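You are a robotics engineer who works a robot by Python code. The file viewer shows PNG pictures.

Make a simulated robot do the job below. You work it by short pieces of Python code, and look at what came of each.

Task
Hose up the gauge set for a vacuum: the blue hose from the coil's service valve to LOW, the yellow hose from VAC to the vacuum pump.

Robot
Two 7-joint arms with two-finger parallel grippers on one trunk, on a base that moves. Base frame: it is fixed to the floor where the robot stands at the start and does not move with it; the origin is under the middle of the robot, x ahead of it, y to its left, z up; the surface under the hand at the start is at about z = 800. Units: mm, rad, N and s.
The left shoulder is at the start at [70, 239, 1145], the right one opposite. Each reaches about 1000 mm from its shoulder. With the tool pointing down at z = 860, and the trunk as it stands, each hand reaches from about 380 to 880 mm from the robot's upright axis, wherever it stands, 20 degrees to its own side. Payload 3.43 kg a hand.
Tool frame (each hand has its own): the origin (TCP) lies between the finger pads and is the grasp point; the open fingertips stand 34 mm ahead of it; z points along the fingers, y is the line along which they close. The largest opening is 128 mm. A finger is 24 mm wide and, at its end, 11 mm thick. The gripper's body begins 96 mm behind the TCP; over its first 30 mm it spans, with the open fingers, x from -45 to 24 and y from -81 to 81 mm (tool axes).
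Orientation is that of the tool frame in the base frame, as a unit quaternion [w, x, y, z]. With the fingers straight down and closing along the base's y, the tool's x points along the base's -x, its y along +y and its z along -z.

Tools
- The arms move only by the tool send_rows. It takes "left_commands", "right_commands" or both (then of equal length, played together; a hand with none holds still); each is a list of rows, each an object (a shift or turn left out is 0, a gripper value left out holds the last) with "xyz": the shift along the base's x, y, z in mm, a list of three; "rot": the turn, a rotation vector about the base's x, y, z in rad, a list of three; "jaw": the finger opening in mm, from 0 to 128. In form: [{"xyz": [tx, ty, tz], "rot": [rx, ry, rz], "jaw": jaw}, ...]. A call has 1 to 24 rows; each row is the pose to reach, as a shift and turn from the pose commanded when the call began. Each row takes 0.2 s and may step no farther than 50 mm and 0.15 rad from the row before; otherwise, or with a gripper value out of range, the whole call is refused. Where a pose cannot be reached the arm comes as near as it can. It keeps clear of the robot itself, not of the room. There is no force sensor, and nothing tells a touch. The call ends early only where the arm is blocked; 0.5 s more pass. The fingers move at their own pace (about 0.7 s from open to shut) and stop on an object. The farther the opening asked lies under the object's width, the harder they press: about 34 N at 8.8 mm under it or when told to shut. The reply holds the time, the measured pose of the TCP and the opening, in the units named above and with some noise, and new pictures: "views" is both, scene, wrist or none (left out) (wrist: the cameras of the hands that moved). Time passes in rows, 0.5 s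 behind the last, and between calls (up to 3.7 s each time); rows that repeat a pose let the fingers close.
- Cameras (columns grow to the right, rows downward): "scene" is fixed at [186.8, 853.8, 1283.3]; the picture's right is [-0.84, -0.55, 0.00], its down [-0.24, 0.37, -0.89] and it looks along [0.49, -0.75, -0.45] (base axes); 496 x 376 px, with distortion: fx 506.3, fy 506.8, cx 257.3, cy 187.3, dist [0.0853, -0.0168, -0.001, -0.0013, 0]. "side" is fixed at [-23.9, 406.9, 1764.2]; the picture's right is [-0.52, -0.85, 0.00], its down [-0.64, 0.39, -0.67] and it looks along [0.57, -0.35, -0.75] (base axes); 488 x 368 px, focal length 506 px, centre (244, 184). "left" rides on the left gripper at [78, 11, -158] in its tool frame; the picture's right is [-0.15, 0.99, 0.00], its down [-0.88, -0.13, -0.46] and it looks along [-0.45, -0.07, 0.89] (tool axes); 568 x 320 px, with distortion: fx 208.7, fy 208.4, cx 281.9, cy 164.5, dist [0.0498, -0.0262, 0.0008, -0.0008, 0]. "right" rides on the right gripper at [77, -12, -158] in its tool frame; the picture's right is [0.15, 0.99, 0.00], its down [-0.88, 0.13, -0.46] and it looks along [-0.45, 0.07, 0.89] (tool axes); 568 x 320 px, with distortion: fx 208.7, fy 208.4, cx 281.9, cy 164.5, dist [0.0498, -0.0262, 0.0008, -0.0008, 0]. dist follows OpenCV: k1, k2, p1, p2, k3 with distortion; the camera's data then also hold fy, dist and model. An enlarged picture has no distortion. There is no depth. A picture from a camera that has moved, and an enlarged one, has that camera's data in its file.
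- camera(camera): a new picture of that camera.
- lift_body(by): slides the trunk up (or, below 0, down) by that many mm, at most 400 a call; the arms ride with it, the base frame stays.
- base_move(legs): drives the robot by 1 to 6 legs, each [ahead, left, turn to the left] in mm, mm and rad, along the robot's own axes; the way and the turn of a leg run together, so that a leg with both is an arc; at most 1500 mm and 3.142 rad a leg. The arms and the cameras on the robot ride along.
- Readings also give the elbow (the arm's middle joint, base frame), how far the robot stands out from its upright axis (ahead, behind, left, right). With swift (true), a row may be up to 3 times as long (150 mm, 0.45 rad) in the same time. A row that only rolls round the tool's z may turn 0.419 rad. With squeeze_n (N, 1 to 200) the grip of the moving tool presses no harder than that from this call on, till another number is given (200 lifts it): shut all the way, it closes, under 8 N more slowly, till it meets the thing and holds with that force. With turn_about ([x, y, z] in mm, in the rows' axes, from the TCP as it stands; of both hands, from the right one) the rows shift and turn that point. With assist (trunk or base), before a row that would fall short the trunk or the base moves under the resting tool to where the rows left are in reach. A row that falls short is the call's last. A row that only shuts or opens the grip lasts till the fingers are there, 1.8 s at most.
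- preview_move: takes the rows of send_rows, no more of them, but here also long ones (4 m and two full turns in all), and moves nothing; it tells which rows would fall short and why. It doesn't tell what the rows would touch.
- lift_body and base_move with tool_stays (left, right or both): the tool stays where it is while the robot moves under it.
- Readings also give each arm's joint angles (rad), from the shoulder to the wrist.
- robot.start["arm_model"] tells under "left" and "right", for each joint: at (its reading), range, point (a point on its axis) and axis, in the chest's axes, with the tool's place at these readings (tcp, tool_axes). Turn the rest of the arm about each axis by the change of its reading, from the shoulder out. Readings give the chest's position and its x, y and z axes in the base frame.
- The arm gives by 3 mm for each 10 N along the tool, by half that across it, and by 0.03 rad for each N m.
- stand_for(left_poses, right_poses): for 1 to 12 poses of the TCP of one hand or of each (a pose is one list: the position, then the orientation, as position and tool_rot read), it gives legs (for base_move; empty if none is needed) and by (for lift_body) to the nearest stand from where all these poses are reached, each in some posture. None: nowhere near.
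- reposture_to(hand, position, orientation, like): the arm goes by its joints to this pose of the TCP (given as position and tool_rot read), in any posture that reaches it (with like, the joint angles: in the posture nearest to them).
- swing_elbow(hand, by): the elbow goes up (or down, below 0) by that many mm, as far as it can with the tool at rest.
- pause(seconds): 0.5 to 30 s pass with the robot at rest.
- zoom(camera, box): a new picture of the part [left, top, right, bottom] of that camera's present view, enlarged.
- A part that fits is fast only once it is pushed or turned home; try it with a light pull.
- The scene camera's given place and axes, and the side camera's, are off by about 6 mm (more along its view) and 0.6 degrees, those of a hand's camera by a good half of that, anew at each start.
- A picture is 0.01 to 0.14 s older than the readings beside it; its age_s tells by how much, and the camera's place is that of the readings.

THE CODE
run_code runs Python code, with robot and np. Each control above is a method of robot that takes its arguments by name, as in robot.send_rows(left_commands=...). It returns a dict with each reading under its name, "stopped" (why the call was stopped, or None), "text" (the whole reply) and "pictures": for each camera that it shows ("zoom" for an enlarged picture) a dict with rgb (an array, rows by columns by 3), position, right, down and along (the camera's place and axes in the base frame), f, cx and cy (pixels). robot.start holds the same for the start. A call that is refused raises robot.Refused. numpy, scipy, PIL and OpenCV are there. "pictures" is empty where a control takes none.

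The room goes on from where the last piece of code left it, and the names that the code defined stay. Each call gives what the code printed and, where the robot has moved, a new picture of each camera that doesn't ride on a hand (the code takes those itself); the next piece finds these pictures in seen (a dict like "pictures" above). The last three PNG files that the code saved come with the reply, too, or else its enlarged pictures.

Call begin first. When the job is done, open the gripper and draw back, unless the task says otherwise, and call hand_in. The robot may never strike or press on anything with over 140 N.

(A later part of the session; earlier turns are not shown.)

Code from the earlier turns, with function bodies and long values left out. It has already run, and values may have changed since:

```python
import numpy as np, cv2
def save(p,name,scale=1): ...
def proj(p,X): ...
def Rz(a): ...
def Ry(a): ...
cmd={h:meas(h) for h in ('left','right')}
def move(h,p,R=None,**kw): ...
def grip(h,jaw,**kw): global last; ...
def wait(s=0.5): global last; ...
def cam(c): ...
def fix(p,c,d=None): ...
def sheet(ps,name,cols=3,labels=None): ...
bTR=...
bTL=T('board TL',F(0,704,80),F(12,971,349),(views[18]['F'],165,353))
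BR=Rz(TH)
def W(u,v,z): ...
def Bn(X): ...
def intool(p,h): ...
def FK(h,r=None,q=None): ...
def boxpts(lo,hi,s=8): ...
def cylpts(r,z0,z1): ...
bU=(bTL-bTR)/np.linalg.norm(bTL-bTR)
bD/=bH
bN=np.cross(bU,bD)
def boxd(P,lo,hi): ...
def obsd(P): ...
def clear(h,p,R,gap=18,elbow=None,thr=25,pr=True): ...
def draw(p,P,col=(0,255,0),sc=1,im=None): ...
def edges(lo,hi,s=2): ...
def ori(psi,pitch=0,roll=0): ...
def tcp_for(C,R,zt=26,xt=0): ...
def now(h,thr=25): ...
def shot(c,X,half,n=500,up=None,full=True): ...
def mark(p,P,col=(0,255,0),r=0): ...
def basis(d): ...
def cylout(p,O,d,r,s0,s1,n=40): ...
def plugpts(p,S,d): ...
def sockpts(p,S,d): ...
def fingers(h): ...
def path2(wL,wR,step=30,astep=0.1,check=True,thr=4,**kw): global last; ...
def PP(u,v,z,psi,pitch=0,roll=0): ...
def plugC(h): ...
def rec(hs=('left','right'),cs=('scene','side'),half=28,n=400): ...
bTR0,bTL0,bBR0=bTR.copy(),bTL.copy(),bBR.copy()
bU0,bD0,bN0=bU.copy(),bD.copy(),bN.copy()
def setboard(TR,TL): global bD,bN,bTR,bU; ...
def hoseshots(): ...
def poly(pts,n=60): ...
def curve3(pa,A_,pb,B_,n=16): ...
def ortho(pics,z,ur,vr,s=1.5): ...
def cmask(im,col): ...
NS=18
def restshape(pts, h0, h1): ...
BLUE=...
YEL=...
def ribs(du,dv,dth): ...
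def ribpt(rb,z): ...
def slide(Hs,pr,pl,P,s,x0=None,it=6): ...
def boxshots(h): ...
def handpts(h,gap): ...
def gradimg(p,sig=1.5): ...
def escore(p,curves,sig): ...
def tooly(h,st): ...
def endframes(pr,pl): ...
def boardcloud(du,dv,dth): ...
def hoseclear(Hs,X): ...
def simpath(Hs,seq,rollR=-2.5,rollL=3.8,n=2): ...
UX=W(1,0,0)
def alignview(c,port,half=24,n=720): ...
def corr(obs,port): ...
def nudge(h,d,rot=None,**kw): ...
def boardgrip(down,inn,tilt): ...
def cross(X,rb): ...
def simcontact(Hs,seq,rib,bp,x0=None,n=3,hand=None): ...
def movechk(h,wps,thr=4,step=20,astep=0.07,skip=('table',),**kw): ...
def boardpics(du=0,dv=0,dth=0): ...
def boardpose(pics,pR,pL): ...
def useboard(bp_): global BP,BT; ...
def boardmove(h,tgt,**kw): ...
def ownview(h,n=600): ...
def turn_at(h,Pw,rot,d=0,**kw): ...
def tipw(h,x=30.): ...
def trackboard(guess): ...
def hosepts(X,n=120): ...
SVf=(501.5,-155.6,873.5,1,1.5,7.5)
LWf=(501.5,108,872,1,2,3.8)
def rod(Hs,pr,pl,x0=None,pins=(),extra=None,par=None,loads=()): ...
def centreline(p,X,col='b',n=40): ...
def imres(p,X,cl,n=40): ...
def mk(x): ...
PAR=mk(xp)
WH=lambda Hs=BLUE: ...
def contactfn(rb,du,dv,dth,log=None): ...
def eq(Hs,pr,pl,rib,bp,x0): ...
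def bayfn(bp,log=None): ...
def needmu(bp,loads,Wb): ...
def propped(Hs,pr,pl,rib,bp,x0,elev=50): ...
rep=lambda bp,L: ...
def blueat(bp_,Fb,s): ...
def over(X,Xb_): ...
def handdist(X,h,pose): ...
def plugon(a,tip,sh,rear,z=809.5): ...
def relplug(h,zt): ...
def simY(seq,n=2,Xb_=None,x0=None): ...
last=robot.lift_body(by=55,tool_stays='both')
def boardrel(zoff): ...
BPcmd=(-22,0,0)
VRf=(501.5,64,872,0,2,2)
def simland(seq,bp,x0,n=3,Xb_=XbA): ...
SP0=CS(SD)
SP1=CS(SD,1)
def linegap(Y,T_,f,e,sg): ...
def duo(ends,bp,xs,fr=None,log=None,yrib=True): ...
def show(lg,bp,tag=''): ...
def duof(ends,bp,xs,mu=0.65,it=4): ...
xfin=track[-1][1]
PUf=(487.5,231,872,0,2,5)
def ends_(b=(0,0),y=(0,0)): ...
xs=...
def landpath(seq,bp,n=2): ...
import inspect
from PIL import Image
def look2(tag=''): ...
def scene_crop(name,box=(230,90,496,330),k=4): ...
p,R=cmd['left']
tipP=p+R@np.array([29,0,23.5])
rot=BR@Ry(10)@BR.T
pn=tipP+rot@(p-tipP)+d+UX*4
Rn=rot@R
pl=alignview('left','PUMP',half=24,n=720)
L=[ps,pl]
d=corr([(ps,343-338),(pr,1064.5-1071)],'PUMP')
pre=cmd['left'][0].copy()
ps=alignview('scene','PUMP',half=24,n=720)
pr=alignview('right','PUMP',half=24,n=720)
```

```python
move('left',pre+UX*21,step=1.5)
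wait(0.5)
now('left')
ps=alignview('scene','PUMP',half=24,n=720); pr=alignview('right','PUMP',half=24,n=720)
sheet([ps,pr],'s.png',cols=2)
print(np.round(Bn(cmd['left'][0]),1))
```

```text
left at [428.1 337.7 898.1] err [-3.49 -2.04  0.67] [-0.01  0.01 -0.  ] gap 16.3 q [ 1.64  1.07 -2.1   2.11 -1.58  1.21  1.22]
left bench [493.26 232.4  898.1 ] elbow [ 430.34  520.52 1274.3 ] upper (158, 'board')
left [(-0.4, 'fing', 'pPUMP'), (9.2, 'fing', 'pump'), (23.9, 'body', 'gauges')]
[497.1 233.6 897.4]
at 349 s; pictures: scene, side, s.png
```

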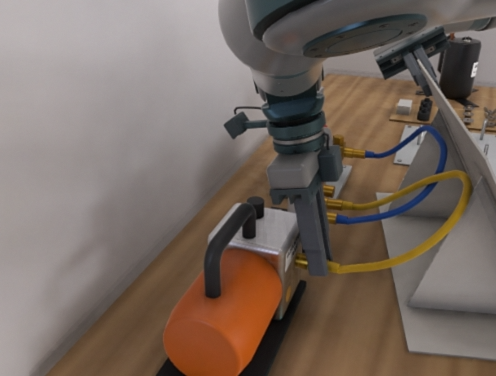

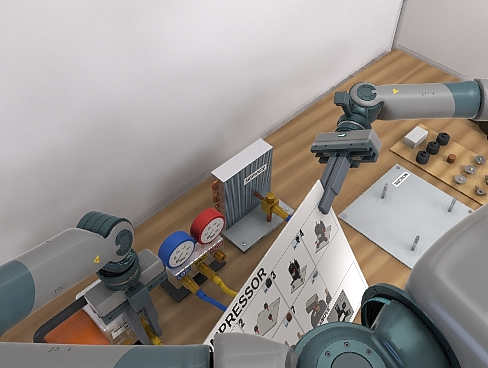

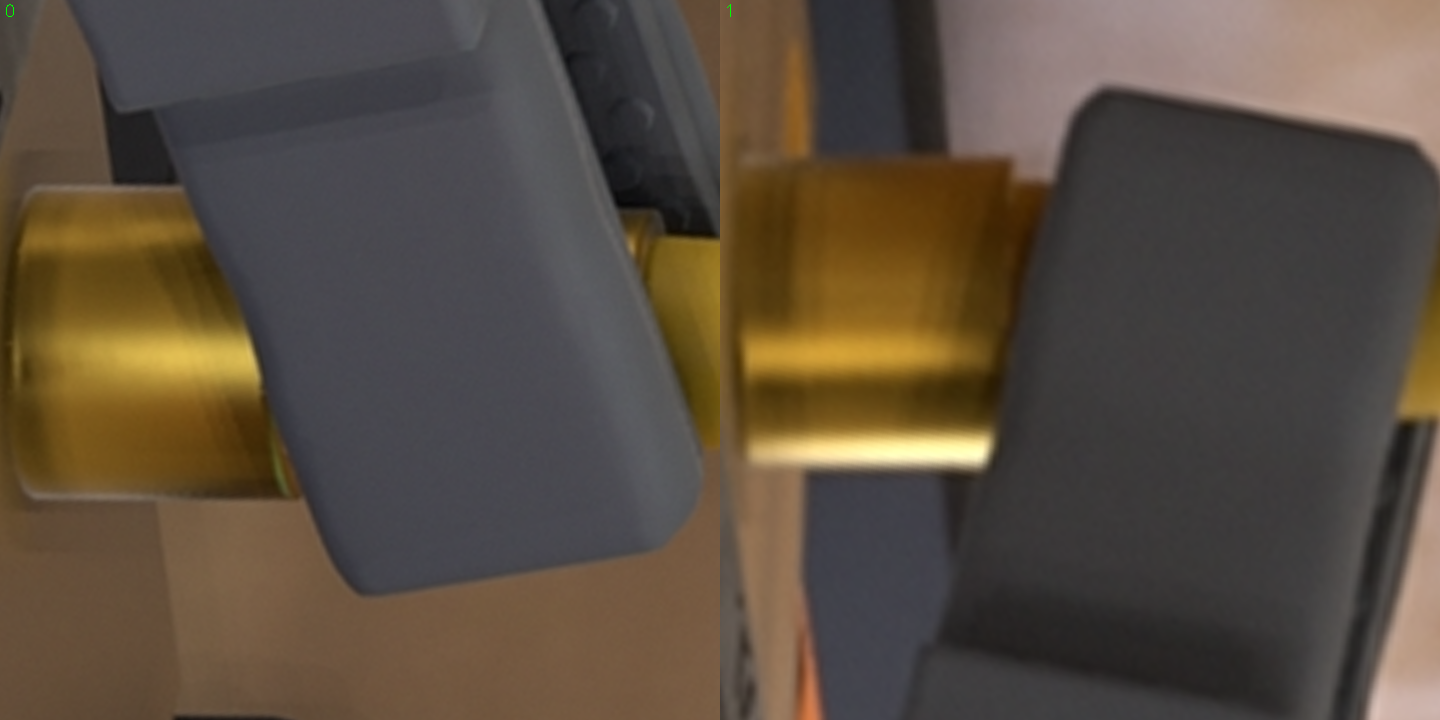

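```python
move('left',pre+UX*15.6,step=1.5)
wait(0.7)
now('left')
ps=alignview('scene','PUMP',half=24,n=720); pr=alignview('right','PUMP',half=24,n=720)
sheet([ps,pr],'s.png',cols=2)
print(np.round(Bn(cmd['left'][0]),1))
print(trackboard(BP))
```

```text
left at [427.8 337.7 897.9] err [ 1.47 -0.82  0.47] [-0.01  0.   -0.  ] gap 16.3 q [ 1.64  1.08 -2.1   2.12 -1.6   1.21  1.23]
left bench [492.94 232.37 897.9 ] elbow [ 426.33  520.94 1269.1 ] upper (158, 'board')
left [(-0.3, 'fing', 'pPUMP'), (9.8, 'fing', 'pump'), (23.8, 'body', 'gauges')]
[491.7 233.6 897.4]
tracked [-31.23  -2.6    1.98]
(np.float64(-31.23115334015329), np.float64(-2.602486951682575), np.float64(1.981577304735369))
at 350 s; pictures: scene, side, s.png
```

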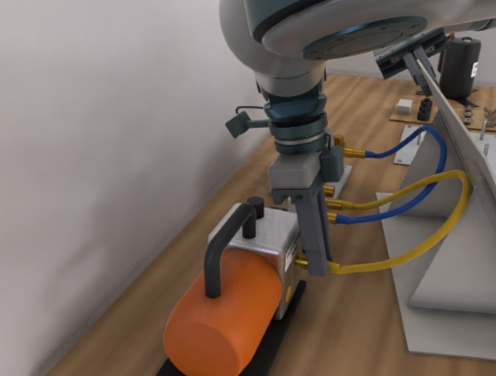

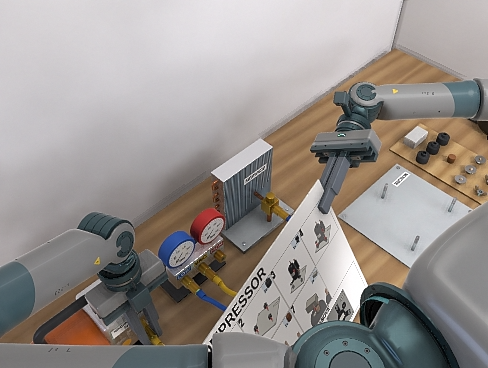

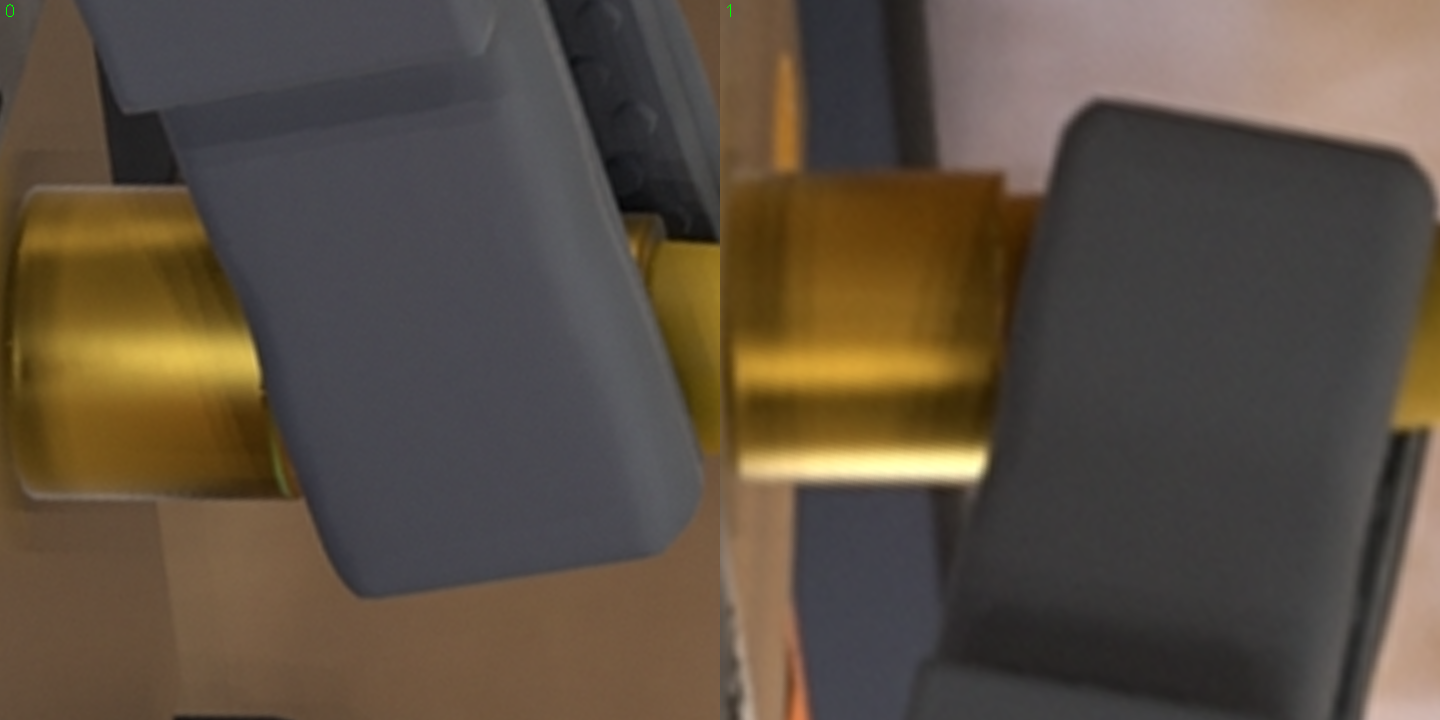

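```python
move('left',pre+UX*18.0,step=1.5)
grip('left',32)
p,R=cmd['left']
r=movechk('left',[(p+np.array([0,0,40])-UX*2,R),(p+W(-2,25,120),R)],thr=-2,step=12,astep=0.05)
now('left')
ps=alignview('scene','PUMP',half=40,n=720); save(ps,'s.png')
scene_crop('c1.png')
print(trackboard(BP))
```

```text
left at [427.8 337.7 897.9] err [-0.87 -1.36  0.47] [-0.01  0.   -0.  ] gap 16.3 q [ 1.64  1.08 -2.09  2.12 -1.6   1.21  1.23]
left gap 32.4 None
left min clearance (3.7, 'fing', 'pPUMP')
left at [ 421.5  361.  1018.2] err [ 0.42 -1.97  0.77] [-0.01  0.   -0.  ] gap 32.4 q [ 1.84  1.2  -1.98  2.19 -1.4   1.45  1.17]
left bench [ 492.08  256.59 1018.2 ] elbow [ 382.01  552.04 1313.8 ] upper (183, 'board')
left [(62.6, 'fing', 'pump')]
tracked [-31.18  -2.5    1.98]
(np.float64(-31.178213852038457), np.float64(-2.4993469317571053), np.float64(1.9821658249412244))
at 354 s; pictures: scene, side, s.png, c1.png
```

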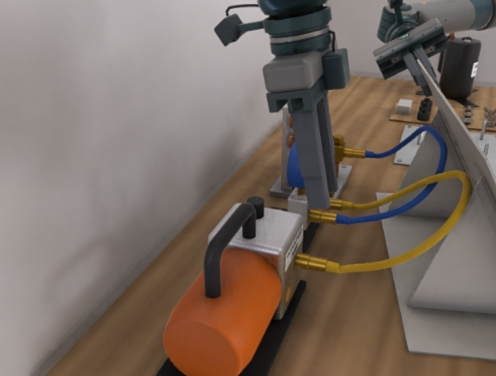

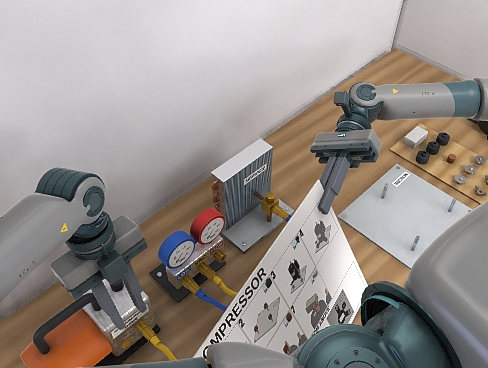

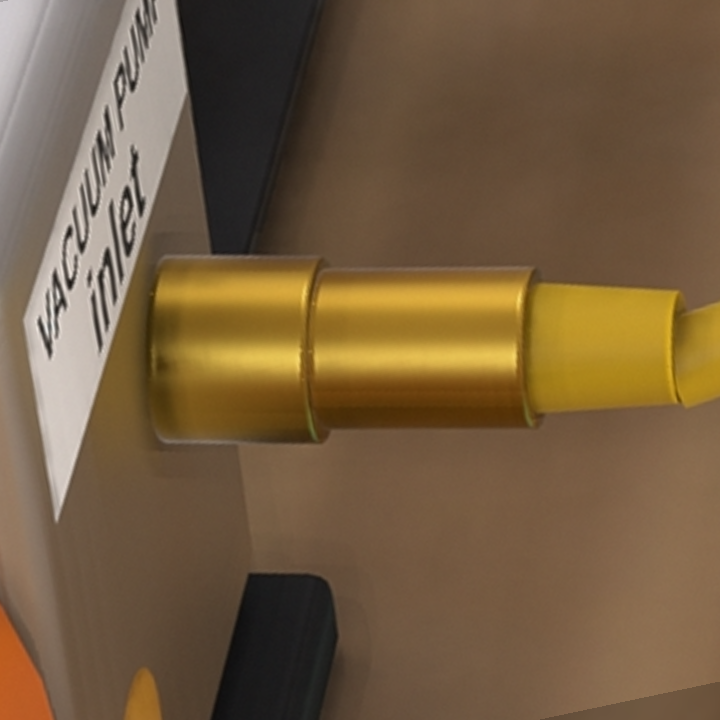

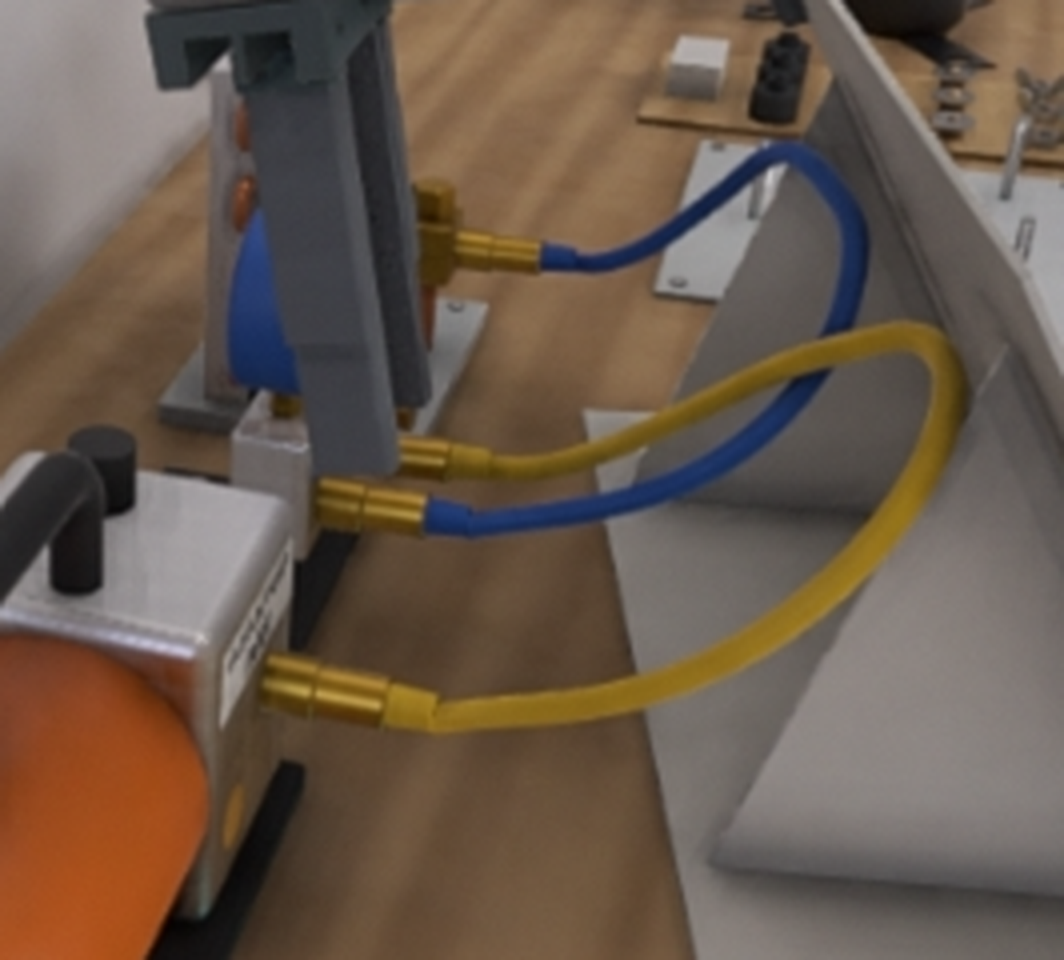

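```python
print(PAR,SVf,LWf,VRf,PUf,BP,BPcmd,BLUE['L'],YEL['L'])
print(np.round(Bn(bTR0),1),np.round(Bn(bTL0),1),np.round(Bn(bBR0),1),np.round(Bn(bN0),3))
pr_=robot.camera(camera='right')['pictures']['right']; pl_=robot.camera(camera='left')['pictures']['left']
Image.fromarray(pr_['rgb']).resize((1136,640),Image.LANCZOS).save('r.png');Image.fromarray(pl_['rgb']).resize((1136,640),Image.LANCZOS).save('l.png')
```

```text
{'g': np.float64(0.6091178664462916), 'le': np.float64(63.99638386809995), 'rs': np.float64(1.2247769325509748), 'dL': np.float64(-4.8590343056037035), 'tw': 0.8} (501.5, -155.6, 873.5, 1, 1.5, 7.5) (501.5, 108, 872, 1, 2, 3.8) (501.5, 64, 872, 0, 2, 2) (487.5, 231, 872, 0, 2, 5) (-28.7, -1, 1.0) (-22, 0, 0) 468.84195875758786 473.61214930235764
[ 445.4 -142.3 1067. ] [ 358.4  268.3 1065.8] [ 298.9 -173.7  813.1] [-0.84 -0.18  0.51]
at 354 s; pictures: r.png, l.png
```

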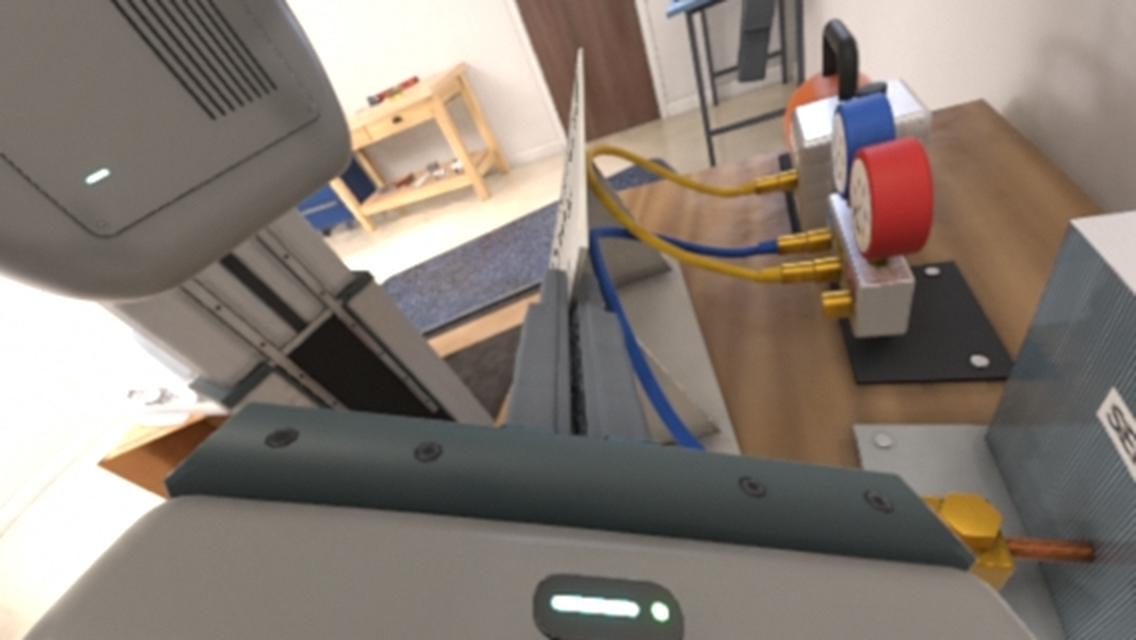

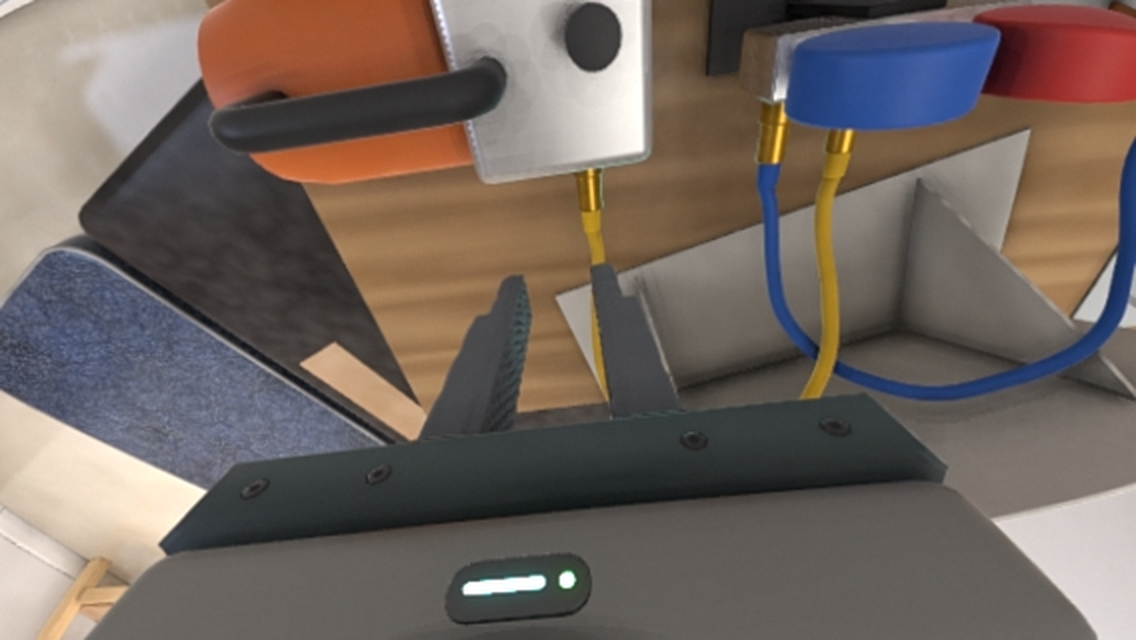

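```python
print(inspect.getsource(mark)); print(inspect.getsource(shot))
def ribview(bp,name='rb.png'):
    rb=ribs(*bp);L=[]
    for key in 'RL':
        f_,t_=rb[key]
        at=lambda z:BR@(f_+(t_-f_)*(z-f_[2])/(t_[2]-f_[2]))
        p=shot('scene',at(975),60,600)
        im=p['rgb'].copy()
        for z in range(930,1011,10):
            uv=proj(p,at(z)[None])[0]
            cv2.circle(im,(int(uv[0]),int(uv[1])),2,(255,0,0),-1); cv2.putText(im,str(z),(int(uv[0])+25,int(uv[1])+4),cv2.FONT_HERSHEY_SIMPLEX,0.45,(0,255,0),1)
        L.append(im)
    Image.fromarray(np.hstack(L)).save(name)
bpn=(-31.2,-2.5,2.0)
ribview(bpn)
```

```text
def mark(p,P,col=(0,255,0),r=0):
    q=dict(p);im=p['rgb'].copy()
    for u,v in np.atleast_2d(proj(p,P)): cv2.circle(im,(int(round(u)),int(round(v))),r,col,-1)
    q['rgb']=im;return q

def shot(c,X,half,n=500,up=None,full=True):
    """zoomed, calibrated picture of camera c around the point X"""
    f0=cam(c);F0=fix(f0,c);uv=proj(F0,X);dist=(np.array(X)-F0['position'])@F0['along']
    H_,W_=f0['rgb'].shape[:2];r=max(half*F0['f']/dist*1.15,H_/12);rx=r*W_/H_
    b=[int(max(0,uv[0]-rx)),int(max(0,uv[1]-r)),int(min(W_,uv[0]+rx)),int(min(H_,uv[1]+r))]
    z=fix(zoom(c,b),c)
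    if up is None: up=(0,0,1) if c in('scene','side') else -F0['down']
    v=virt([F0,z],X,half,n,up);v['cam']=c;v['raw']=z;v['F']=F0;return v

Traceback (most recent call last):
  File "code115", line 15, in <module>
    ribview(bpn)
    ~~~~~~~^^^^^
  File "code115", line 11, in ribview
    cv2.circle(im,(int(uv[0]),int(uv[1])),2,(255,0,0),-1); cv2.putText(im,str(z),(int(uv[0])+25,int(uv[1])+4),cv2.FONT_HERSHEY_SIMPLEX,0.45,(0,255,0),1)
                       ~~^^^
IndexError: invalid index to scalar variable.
at 354 s; pictures: 1018_zoom.png
```

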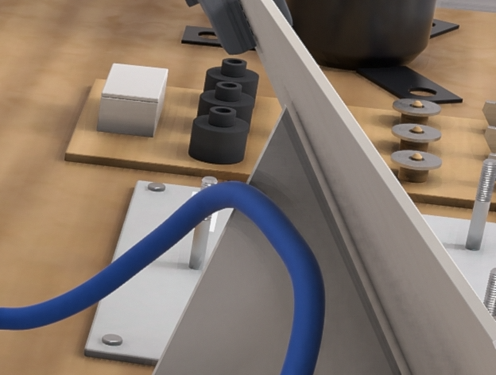

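```python
def ribview(bp,name='rb.png'):
    rb=ribs(*bp);L=[]
    for key in 'RL':
        f_,t_=rb[key]
        at=lambda z:BR@(f_+(t_-f_)*(z-f_[2])/(t_[2]-f_[2]))
        p=shot('scene',at(975),60,600)
        im=p['rgb'].copy()
        for z in range(930,1011,10):
            uv=np.ravel(proj(p,at(z)))
            cv2.circle(im,(int(uv[0]),int(uv[1])),2,(255,0,0),-1); cv2.putText(im,str(z),(int(uv[0])+25,int(uv[1])+4),cv2.FONT_HERSHEY_SIMPLEX,0.45,(0,255,0),1)
        L.append(im)
    Image.fromarray(np.hstack(L)).save(name)
ribview(bpn)
import time as _t
t0=_t.time()
xs0=xfin if isinstance(xfin,(list,tuple)) else xs
ENDS=[(SVf,LWf),(VRf,PUf)]
lg=duo(ENDS,bpn,xs0); print(_t.time()-t0,[(l_[0],l_[1].round(0).tolist(),l_[2].round(2).tolist()) for l_ in lg['L']],lg['yb'])
```

```text
1.3276000022888184 [('R', [382.0, -67.0, 980.0], [-4.07, -1.27, -1.39]), ('L', [322.0, 176.0, 980.0], [-1.49, 0.11, -0.46])] (array([368.25,  68.61, 945.85]), array([-0.9 , -0.25, -0.85]))
at 354 s; pictures: rb.png
```

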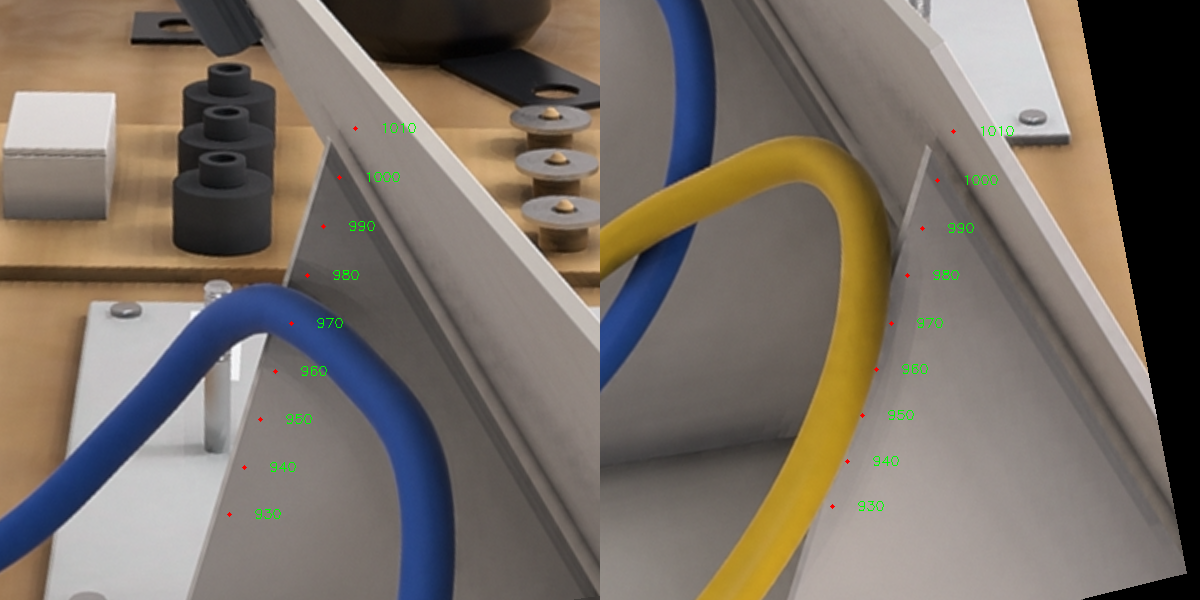

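```python
def rep(lg,bp,tag=''):
    F=sum(f for P,f in lg['loads'])
    print(tag,bp,[(l_[0],int(l_[1][2]),round(float(np.linalg.norm(l_[2])),1)) for l_ in lg['L']],'F',F.round(2),'mu',[round(needmu(bp,lg['loads'],Wb),3) for Wb in (4,8,16)])
base=lg['R']
for bp_ in [(-31,-2.5,2),(-38,0,0),(-38,0,-4),(-38,0,-8),(-38,0,4),(-36,-15,0),(-36,15,0),(-36,15,-6),(-36,-15,-6),(-45,0,-4)]:
    l0=duo(ENDS,bp_,base); rep(l0,bp_,'free ')
    l1=duof(ENDS,bp_,l0['R'],0.65,3); rep(l1,bp_,'prop ')
```

```text
free  (-31, -2.5, 2) [('R', 980, 4.5), ('L', 980, 1.6)] F [-5.57 -1.16 -1.84] mu [np.float64(0.873), np.float64(0.688), np.float64(0.368)]
prop  (-31, -2.5, 2) [('R', 990, 3.6), ('L', 982, 1.0)] F [-3.41 -0.53 -4.22] mu [np.float64(0.454), np.float64(0.307), np.float64(0.189)]
free  (-38, 0, 0) [('R', 974, 4.3), ('L', 975, 1.7)] F [-5.42 -1.07 -1.8 ] mu [np.float64(0.865), np.float64(0.676), np.float64(0.348)]
prop  (-38, 0, 0) [('R', 984, 3.3), ('L', 979, 1.0)] F [-3.17 -0.51 -3.98] mu [np.float64(0.428), np.float64(0.289), np.float64(0.176)]
free  (-38, 0, -4) [('R', 966, 3.9), ('L', 980, 2.1)] F [-5.44 -0.86 -1.79] mu [np.float64(0.836), np.float64(0.646), np.float64(0.332)]
prop  (-38, 0, -4) [('R', 977, 2.9), ('L', 985, 1.4)] F [-3.1  -0.39 -3.91] mu [np.float64(0.409), np.float64(0.275), np.float64(0.166)]
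free  (-38, 0, -8) [('R', 960, 3.4), ('L', 986, 2.5)] F [-5.39 -0.6  -1.76] mu [np.float64(0.789), np.float64(0.608), np.float64(0.315)]
prop  (-38, 0, -8) [('R', 970, 2.4), ('L', 991, 1.7)] F [-3.03 -0.26 -3.83] mu [np.float64(0.393), np.float64(0.261), np.float64(0.156)]
free  (-38, 0, 4) [('R', 980, 4.6), ('L', 970, 1.3)] F [-5.36 -1.18 -1.78] mu [np.float64(0.899), np.float64(0.703), np.float64(0.366)]
prop  (-38, 0, 4) [('R', 990, 3.7), ('L', 971, 0.7)] F [-3.26 -0.54 -4.04] mu [np.float64(0.453), np.float64(0.305), np.float64(0.187)]
free  (-36, -15, 0) [('R', 958, 4.3), ('L', 981, 2.1)] F [-5.64 -1.79 -1.92] mu [np.float64(0.911), np.float64(0.701), np.float64(0.369)]
prop  (-36, -15, 0) [('R', 977, 3.2), ('L', 984, 1.2)] F [-3.18 -0.79 -4.11] mu [np.float64(0.428), np.float64(0.29), np.float64(0.177)]
free  (-36, 15, 0) [('R', 982, 4.5), ('L', 970, 1.5)] F [-5.46 -0.77 -1.79] mu [np.float64(0.871), np.float64(0.681), np.float64(0.356)]
prop  (-36, 15, 0) [('R', 989, 3.5), ('L', 974, 0.9)] F [-3.27 -0.32 -4.05] mu [np.float64(0.438), np.float64(0.297), np.float64(0.182)]
free  (-36, 15, -6) [('R', 973, 3.9), ('L', 977, 2.0)] F [-5.48 -0.37 -1.78] mu [np.float64(0.828), np.float64(0.644), np.float64(0.334)]
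prop  (-36, 15, -6) [('R', 980, 2.9), ('L', 982, 1.4)] F [-3.17 -0.13 -3.96] mu [np.float64(0.413), np.float64(0.278), np.float64(0.168)]
free  (-36, -15, -6) [('R', 919, 4.9), ('L', 991, 2.5)] F [-5.7  -3.16 -1.96] mu [np.float64(1.062), np.float64(0.742), np.float64(0.404)]
prop  (-36, -15, -6) [('R', 967, 2.5), ('L', 994, 1.7)] F [-2.99 -0.61 -3.99] mu [np.float64(0.382), np.float64(0.256), np.float64(0.155)]
free  (-45, 0, -4) [('R', 960, 3.8), ('L', 974, 2.0)] F [-5.31 -0.89 -1.75] mu [np.float64(0.857), np.float64(0.636), np.float64(0.326)]
prop  (-45, 0, -4) [('R', 971, 2.7), ('L', 978, 1.3)] F [-2.92 -0.39 -3.72] mu [np.float64(0.396), np.float64(0.264), np.float64(0.159)]
at 354 s; pictures: none, as the robot has not moved
```

```python
for bp_ in [(-27,-2.5,2),(-15,0,0),(-5,0,0),(0,0,0),(5,0,0),(-10,0,5),(-10,15,0),(-25,15,0),(-25,25,0)]:
    l0=duo(ENDS,bp_,base); rep(l0,bp_,'free ')
    for mu_ in (-0.4,-0.7):
        try:
            l1=duof(ENDS,bp_,l0['R'],mu_,4); rep(l1,bp_,'low%.1f'%mu_)
        except Exception as e: print(e)
```

```text
free  (-27, -2.5, 2) [('R', 983, 4.5), ('L', 983, 1.6)] F [-5.65 -1.12 -1.87] mu [np.float64(0.863), np.float64(0.682), np.float64(0.372)]
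low-0.4 (-27, -2.5, 2) [('R', 838, 10.4), ('L', 839, 5.6)] F [-10.61  -2.27  -0.4 ] mu [np.float64(2.834), np.float64(1.479), np.float64(0.769)]
low-0.7 (-27, -2.5, 2) [('R', 822, 9.4), ('L', 825, 5.4)] F [-12.09  -2.08   6.21] mu [np.float64(5.557), np.float64(3.116), np.float64(1.647)]
free  (-15, 0, 0) [('R', 990, 4.4), ('L', 997, 1.7), ('sheetL', 1001, 0.6)] F [-6.15 -1.09 -1.56] mu [np.float64(0.805), np.float64(0.648), np.float64(0.394)]
low-0.4 (-15, 0, 0) [('R', 974, 5.2), ('L', 993, 2.3), ('sheetL', 994, 0.6)] F [-8.24 -1.72  0.63] mu [np.float64(1.013), np.float64(0.825), np.float64(0.602)]
low-0.7 (-15, 0, 0) [('R', 825, 10.3), ('L', 986, 3.3), ('sheetL', 983, 1.7)] F [-14.29  -6.77   4.24] mu [np.float64(3.294), np.float64(2.473), np.float64(1.651)]
free  (-5, 0, 0) [('R', 996, 4.4), ('L', 1003, 1.2), ('sheetL', 1005, 2.2)] F [-7.05 -1.26 -0.6 ] mu [np.float64(0.764), np.float64(0.628), np.float64(0.449)]
low-0.4 (-5, 0, 0) [('R', 988, 4.7), ('L', 1001, 1.6), ('sheetL', 1004, 1.9)] F [-8.26 -1.48  1.3 ] mu [np.float64(0.918), np.float64(0.754), np.float64(0.555)]
low-0.7 (-5, 0, 0) [('R', 964, 5.5), ('sheetR', 982, 0.2), ('L', 1000, 2.4), ('sheetL', 997, 1.7)] F [-10.4   -2.04   3.04] mu [np.float64(1.13), np.float64(0.935), np.float64(0.695)]
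free  (0, 0, 0) [('R', 999, 4.1), ('sheetR', 1002, 0.6), ('L', 1005, 0.9), ('sheetL', 1006, 2.9)] F [-7.67 -1.29  0.28] mu [np.float64(0.767), np.float64(0.635), np.float64(0.472)]
low-0.4 (0, 0, 0) [('R', 990, 4.5), ('sheetR', 994, 0.4), ('L', 1004, 1.3), ('sheetL', 1005, 2.5)] F [-8.69 -1.47  1.76] mu [np.float64(0.896), np.float64(0.741), np.float64(0.55)]
low-0.7 (0, 0, 0) [('R', 979, 4.8), ('sheetR', 990, 0.7), ('L', 1003, 1.9), ('sheetL', 1002, 2.1)] F [-9.94 -1.66  3.36] mu [np.float64(1.06), np.float64(0.875), np.float64(0.648)]
free  (5, 0, 0) [('R', 1001, 3.7), ('sheetR', 1004, 1.3), ('L', 1006, 0.6), ('sheetL', 1007, 3.6)] F [-8.23 -1.3   1.18] mu [np.float64(0.788), np.float64(0.645), np.float64(0.478)]
low-0.4 (5, 0, 0) [('R', 995, 4.1), ('sheetR', 998, 1.1), ('L', 1006, 0.9), ('sheetL', 1007, 3.2)] F [-8.96 -1.44  2.42] mu [np.float64(0.87), np.float64(0.721), np.float64(0.538)]
low-0.7 (5, 0, 0) [('R', 986, 4.4), ('sheetR', 995, 1.1), ('L', 1005, 1.3), ('sheetL', 1006, 2.8)] F [-9.85 -1.54  3.7 ] mu [np.float64(0.981), np.float64(0.812), np.float64(0.604)]
free  (-10, 0, 5) [('R', 999, 4.9), ('L', 994, 1.5)] F [-5.95 -1.13 -1.95] mu [np.float64(0.829), np.float64(0.665), np.float64(0.396)]
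low-0.4 (-10, 0, 5) [('R', 989, 5.3), ('L', 992, 1.9)] F [-7.52 -1.59  0.4 ] mu [np.float64(1.013), np.float64(0.816), np.float64(0.588)]
low-0.7 (-10, 0, 5) [('R', 931, 8.0), ('L', 984, 3.2), ('sheetL', 981, 1.4)] F [-12.67  -3.98   2.91] mu [np.float64(1.44), np.float64(1.201), np.float64(0.901)]
free  (-10, 15, 0) [('R', 999, 4.4), ('L', 997, 1.0), ('sheetL', 1003, 2.2)] F [-6.93 -1.15 -0.57] mu [np.float64(0.788), np.float64(0.645), np.float64(0.457)]
low-0.4 (-10, 15, 0) [('R', 990, 4.8), ('L', 994, 1.5), ('sheetL', 1001, 2.1)] F [-8.32 -1.44  1.33] mu [np.float64(0.94), np.float64(0.771), np.float64(0.567)]
low-0.7 (-10, 15, 0) [('R', 978, 5.3), ('L', 993, 2.0), ('sheetL', 996, 2.0)] F [-9.84 -1.82  3.07] mu [np.float64(1.105), np.float64(0.91), np.float64(0.673)]
free  (-25, 15, 0) [('R', 990, 4.5), ('L', 982, 1.6)] F [-5.64 -0.73 -1.84] mu [np.float64(0.841), np.float64(0.665), np.float64(0.367)]
low-0.4 (-25, 15, 0) [('R', 976, 5.3), ('L', 978, 2.2), ('sheetL', 989, 0.3)] F [-8.   -1.29  0.51] mu [np.float64(1.06), np.float64(0.854), np.float64(0.615)]
low-0.7 (-25, 15, 0) [('R', 817, 9.4), ('L', 832, 4.5)] F [-10.86  -2.38   5.44] mu [np.float64(6.605), np.float64(3.43), np.float64(1.536)]
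free  (-25, 25, 0) [('R', 992, 4.6), ('L', 977, 1.3), ('sheetL', 993, 0.7)] F [-6.04 -0.83 -1.44] mu [np.float64(0.84), np.float64(0.67), np.float64(0.396)]
low-0.4 (-25, 25, 0) [('R', 983, 5.3), ('L', 975, 1.8), ('sheetL', 990, 0.9)] F [-8.09 -1.23  0.78] mu [np.float64(1.044), np.float64(0.845), np.float64(0.611)]
low-0.7 (-25, 25, 0) [('R', 814, 9.4), ('L', 838, 3.4)] F [-10.13  -2.75   4.03] mu [np.float64(6.968), np.float64(3.551), np.float64(1.293)]
at 354 s; pictures: none, as the robot has not moved
```

```python
useboard((-28.0,-1.0,1.0))
p,R=cmd['left']
movechk('left',[(p+W(0,10,120),R)],step=25)
pR0,RR0=cmd['right'][0].copy(),cmd['right'][1].copy()
def rgo(du,dv,dz=0,step=3):
    pn=pR0+W(du,dv,dz); clear('right',pn,RR0,3); return move('right',pn,RR0,step=step)
rgo(15,0); 
b_=trackboard((-20,-1,3)); ribview(b_,'rb1.png')
rgo(15,15)
b_=trackboard((b_[0],12,b_[2])); ribview(b_,'rb2.png')
print(np.round(Bn(np.array(last['right_position'])),1),last['right_finger_gap'])
```

```text
board turn 1.0 [('back', array([-28.3,   0.6]), 28.4), ('centre', array([-28.,  -1.]), 28.0), ('front', array([-27.6,  -2.6]), 27.8)]
left min clearance (71.3, 'fing', 'handle')
left at [ 417.8  370.8 1138.7] err [-1.02 -1.91  1.27] [-0.01  0.   -0.  ] gap 32.4 q [ 2.06  1.22 -1.87  2.16 -1.17  1.68  1.16]
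right [(2.9, 'fing', 'board')]
right at [ 436.7  -45.5 1032. ] err [-6.47  1.39  2.17] [-0.    0.02  0.04] gap 2.8 q [ 1.03  0.74 -1.32  1.8  -0.64  1.17 -0.96]
tracked [-26.18  -4.27   3.18]
right [(-0.5, 'fing', 'board')]
right at [ 436.9  -34.3 1031.7] err [-2.88 -2.02  1.87] [0.   0.01 0.03] gap 2.8 q [ 1.03  0.72 -1.32  1.81 -0.65  1.14 -0.95]
tracked [-19.57   9.37   2.91]
[ 417.9 -132.  1031.7] 2.8
at 358 s; pictures: scene, side, rb1.png, rb2.png
```

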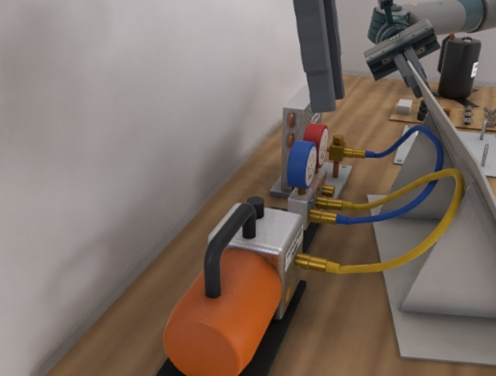

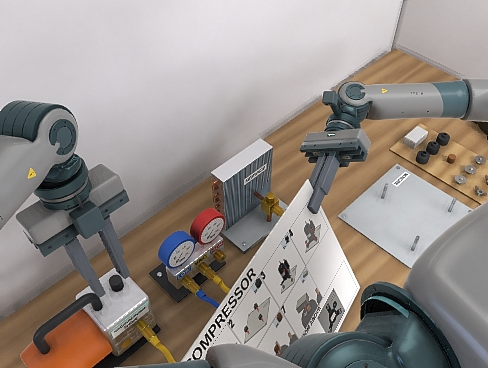

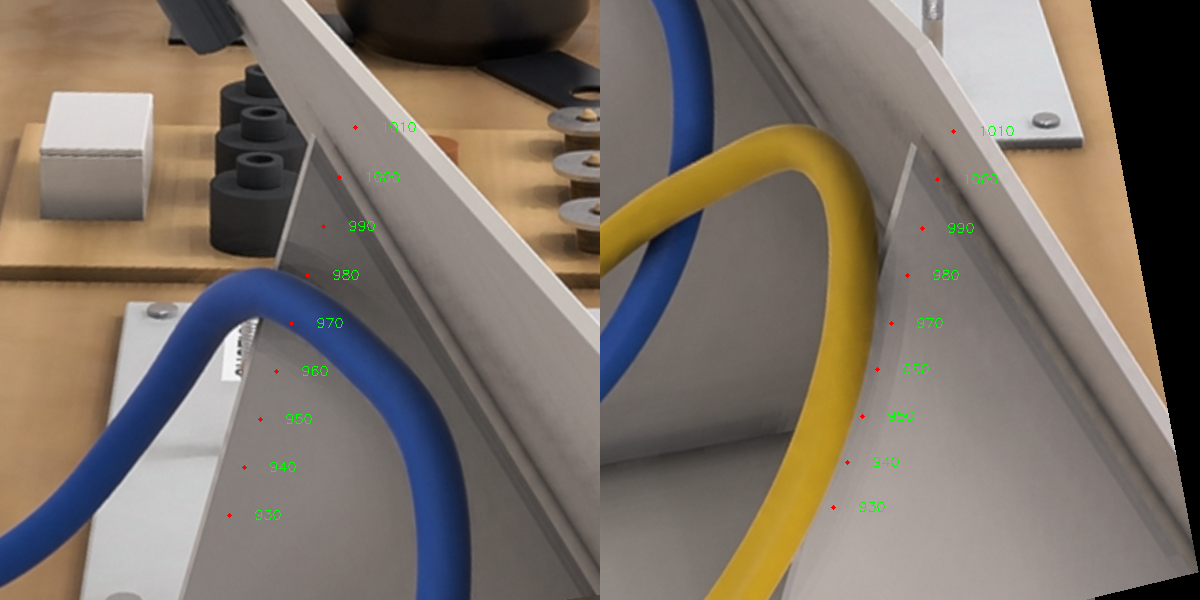

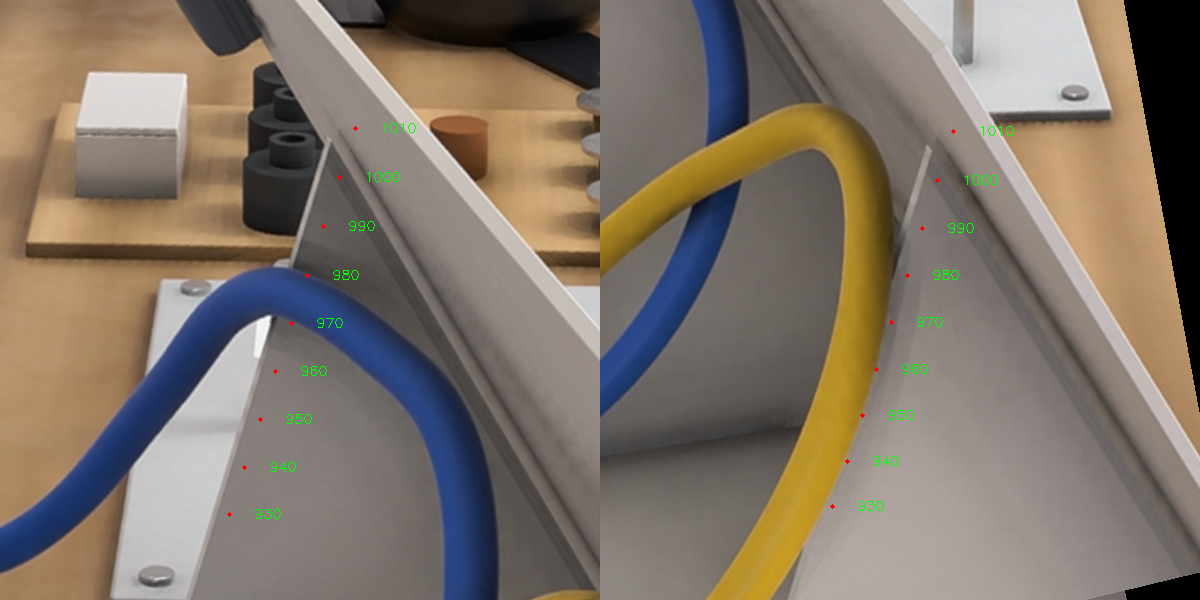

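```python
print(SP0.shape, NS)
bpx=(-20,5,2)
l0=duo(ENDS,bpx,base); Xb_=l0['X'][0]; Xy_=l0['X'][1]
print(np.round(np.c_[np.arange(len(Xb_)),Xb_,Xy_],0))
```

```text
(91, 19) 18
[[   0.  473. -156.  874.  473.   64.  873.]
 [   1.  454. -145.  888.  450.   70.  884.]
 [   2.  438. -135.  905.  429.   69.  898.]
 [   3.  424. -127.  925.  410.   66.  916.]
 [   4.  414. -116.  946.  392.   66.  935.]
 [   5.  405. -101.  965.  374.   71.  953.]
 [   6.  397.  -84.  982.  358.   84.  970.]
 [   7.  389.  -61.  992.  345.  101.  984.]
 [   8.  381.  -36.  994.  334.  123.  993.]
 [   9.  372.  -12.  992.  329.  148.  995.]
 [  10.  365.   12.  985.  330.  174.  991.]
 [  11.  363.   34.  972.  334.  198.  982.]
 [  12.  365.   53.  956.  343.  217.  968.]
 [  13.  373.   70.  938.  357.  230.  949.]
 [  14.  387.   83.  920.  374.  236.  930.]
 [  15.  405.   91.  904.  392.  236.  912.]
 [  16.  427.   94.  890.  413.  233.  896.]
 [  17.  450.   98.  879.  435.  230.  882.]
 [  18.  473.  107.  873.  459.  231.  873.]]
at 358 s; pictures: none, as the robot has not moved
```

```python
bpx=(-22,0,0)
l0=duo(ENDS,bpx,base); X0_=SP0@l0['X'][0]; T0_=SP1@l0['X'][0]
k_=19
print(X0_[k_].round(0),(T0_[k_]/np.linalg.norm(T0_[k_])).round(2)); rep(l0,bpx)
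t_=T0_[k_]/np.linalg.norm(T0_[k_]); e1=np.array([1,0,0.])-t_*t_[0]; e1/=np.linalg.norm(e1); e2=np.cross(e1,t_); e2*=np.sign(e2[2])
print(e1.round(2),e2.round(2))
for ang in (0,30,60,90):
    d_=np.cos(np.radians(ang))*e1+np.sin(np.radians(ang))*e2; lg=l0
    for Fm in (4,8,12,16):
        lg=duo(ENDS,bpx,lg['R'],{'R':(k_,d_*Fm)}); Y=SP0@lg['X'][0]
        f_,tt=ribs(*bpx)['R']; j=np.argmin(np.abs((Y[:60]-f_)@Rz(11.8)[:,1]))
        print(ang,Fm,'move',(Y[k_]-X0_[k_]).round(0),'cross',Y[j].round(0),[(l_[0],int(l_[1][2]),round(float(np.linalg.norm(l_[2])),1)) for l_ in lg['L']])
```

```text
[ 413. -117.  939.] [-0.42  0.51  0.75]
 (-22, 0, 0) [('R', 985, 4.4), ('L', 991, 1.8)] F [-5.73 -1.02 -1.89] mu [np.float64(0.827), np.float64(0.657), np.float64(0.367)]
[0.91 0.24 0.35] [ 0.   -0.83  0.56]
0 4 move [9. 7. 4.] cross [385. -64. 983.] [('R', 982, 2.1), ('L', 988, 2.0)]
0 8 move [23.  8. 12.] cross [396. -64. 989.] [('L', 989, 2.0)]
0 12 move [63.  7. 20.] cross [ 441.  -51. 1008.] [('L', 993, 1.5)]
0 16 move [82.  6. 18.] cross [ 463.  -48. 1010.] [('L', 993, 1.6)]
30 4 move [ 7. -9. 11.] cross [382. -64. 993.] [('R', 993, 2.0), ('L', 991, 1.8)]
30 8 move [ 21. -17.  21.] cross [388. -65. 999.] [('L', 991, 1.9)]
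30 12 move [ 55. -24.  30.] cross [ 425.  -56. 1009.] [('L', 993, 1.6)]
30 16 move [ 64. -24.  30.] cross [ 429.  -58. 1008.] [('L', 993, 1.6)]
60 4 move [  4. -21.  12.] cross [382. -65. 996.] [('R', 995, 2.6), ('L', 991, 1.8)]
60 8 move [ 11. -31.  18.] cross [382. -67. 997.] [('R', 997, 0.9), ('L', 991, 1.7)]
60 12 move [ 24. -31.  25.] cross [391. -67. 998.] [('L', 989, 1.8)]
60 16 move [ 43. -31.  30.] cross [ 413.  -62. 1005.] [('L', 991, 1.7)]
90 4 move [ -2. -28.   8.] cross [382. -67. 995.] [('R', 994, 3.5), ('L', 991, 1.7)]
90 8 move [  1. -45.  11.] cross [384. -67. 989.] [('R', 988, 2.8), ('L', 991, 1.8)]
90 12 move [  4. -47.  13.] cross [385. -64. 987.] [('R', 987, 2.3), ('L', 989, 1.8)]
90 16 move [  8. -66.  11.] cross [390. -66. 972.] [('R', 972, 1.5), ('L', 989, 1.9)]
at 358 s; pictures: none, as the robot has not moved
```

```python
rgo(8,0)
b_=trackboard((-24,0,2)); useboard(b_)
print(np.round(Bn(np.array(last['right_position'])),1))
print(np.round(Bn(bTR),1),np.round(Bn(bTL),1),np.round(Bn(bU),3),np.round(Bn(bD),3),np.round(Bn(bN),3))
def topgrip(s,down,sgn):
    z=bD/np.linalg.norm(bD); x=sgn*bU; x=x-z*(x@z); x/=np.linalg.norm(x)
    return bTR+bU*s+bD*down,np.stack([x,np.cross(z,x),z],1)
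print([ (j['range']) for j in robot.start['arm_model']['left']['joints']] if 'joints' in robot.start['arm_model']['left'] else robot.start['arm_model']['left'])
from scipy.spatial.transform import Rotation as Rot
def prev(h,p,R):
    p0,R0_=cmd[h]
    r=robot.preview_move(**{h+'_commands':[{'xyz':list(map(float,p-p0)),'rot':list(map(float,Rot.from_matrix(R@R0_.T).as_rotvec()))}]})
    print(r['text'][:900])
for sgn in (1,-1):
    p,R=topgrip(180,-70,sgn); print(sgn,np.round(Bn(p),1)); clear('left',p,R,40); prev('left',p,R)
```

```text
right [(-2.9, 'fing', 'board')]
right at [ 432.5  -46.4 1030.5] err [-3.85  2.07  0.67] [0.01 0.01 0.02] gap 2.8 q [ 1.01  0.76 -1.31  1.83 -0.65  1.14 -0.96]
tracked [-23.7   -1.31   2.21]
board turn 2.2 [('back', array([-24.5,   2.3]), 24.6), ('centre', array([-23.7,  -1.3]), 23.7), ('front', array([-22.9,  -4.9]), 23.4)]
[ 410.9 -142.8 1030.5]
[ 429.1 -139.7 1067. ] [ 358.4  268.3 1065.8] [-0.24  0.97 -0.  ] [-0.49 -0.13 -0.86] [-0.83 -0.21  0.51]
{'at': [2.06246, 0.80861, -1.12801, 2.10487, -0.80338, 2.00783, -1.58668], 'range': [[-1.15192, 2.96706], [-0.40143, 2.56563], [-2.56563, 2.56563], [0.03491, 2.51327], [-2.86234, 2.86234], [-2.00713, 2.00713], [-3.00197, 3.00197]], 'point': [[65.8, 162.9, 0.7], [65.8, 239.0, 0.7], [143.9, 332.0, 42.9], [338.2, 528.5, 163.9], [362.5, 440.9, 230.2], [364.9, 233.7, 327.4], [365.2, 233.6, 272.4]], 'axis': [[0.0, -1.0, -0.0004], [-0.4753, -0.0003, 0.8798], [-0.6075, -0.7232, -0.3285], [0.7022, -0.2957, -0.6477], [-0.0103, 0.9054, -0.4245], [0.9999, 0.014, 0.0056], [-0.0056, 0.0012, 1.0]], 'slides': [False, False, False, False, False, False, False], 'tcp': [366.2, 233.4, 91.4], 'tool_axes': [[-1.0, 0.0018, -0.0056], [0.0018, 1.0, -0.0012], [0.0056, -0.0012, -1.0]]}
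1 [ 419.5   43.7 1126.8]
left [(39.8, 'fing', 'board')]
every row is in reach
-1 [ 419.5   43.7 1126.8]
left [(39.8, 'fing', 'board')]
every row is in reach
at 360 s; pictures: scene, side, 1043_zoom.png, 1044_zoom.png
```

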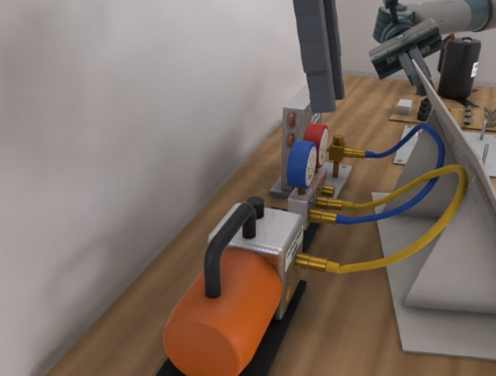

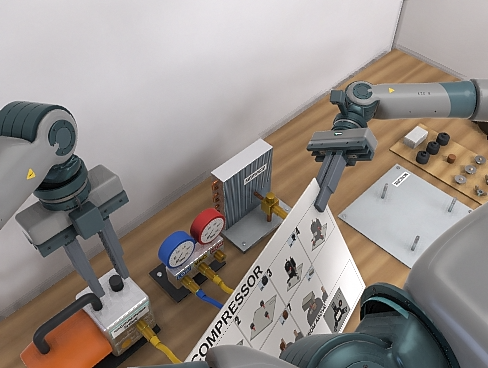

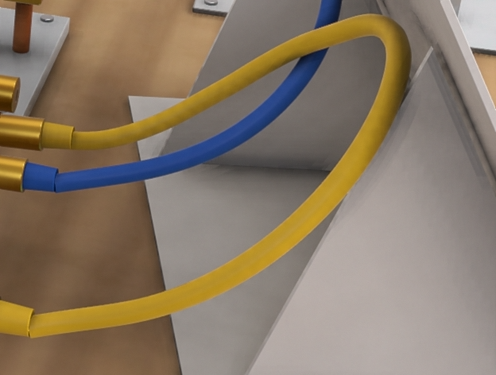

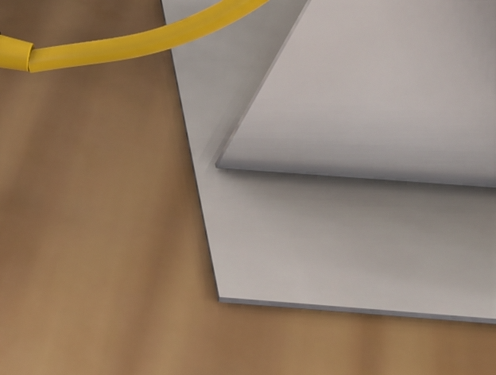

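```python
grip('left',50)
p,R=topgrip(180,-60,-1)
r=movechk('left',[(p+np.array([0,0,45])+UX*15,R),(p,R)],thr=10,step=25,astep=0.1)
now('left')
pl_=fix(cam('left'),'left')
E=np.array([bTR+bU*s for s in np.linspace(0,420,43)])
q=mark(pl_,E,(0,255,0),1)
Image.fromarray(q['rgb']).resize((1136,640),Image.LANCZOS).save('l.png')
z=shot('left',bTR+bU*165,45,720); save(mark(z,E,(0,255,0),2),'z.png')
```

```text
left gap 50.4 None
left min clearance (34.2, 'fing', 'board')
left at [ 393.8  134.  1119.1] err [-0.48 -0.87  0.92] [ 0.    0.01 -0.  ] gap 50.4 q [ 1.77  0.76 -1.68  2.14 -0.91  1.39  0.21]
left bench [ 413.88   41.69 1119.1 ] elbow [ 500.4   408.63 1336.5 ] upper (165, 'board')
left [(33.4, 'fing', 'board')]
at 364 s; pictures: scene, side, l.png, z.png
```

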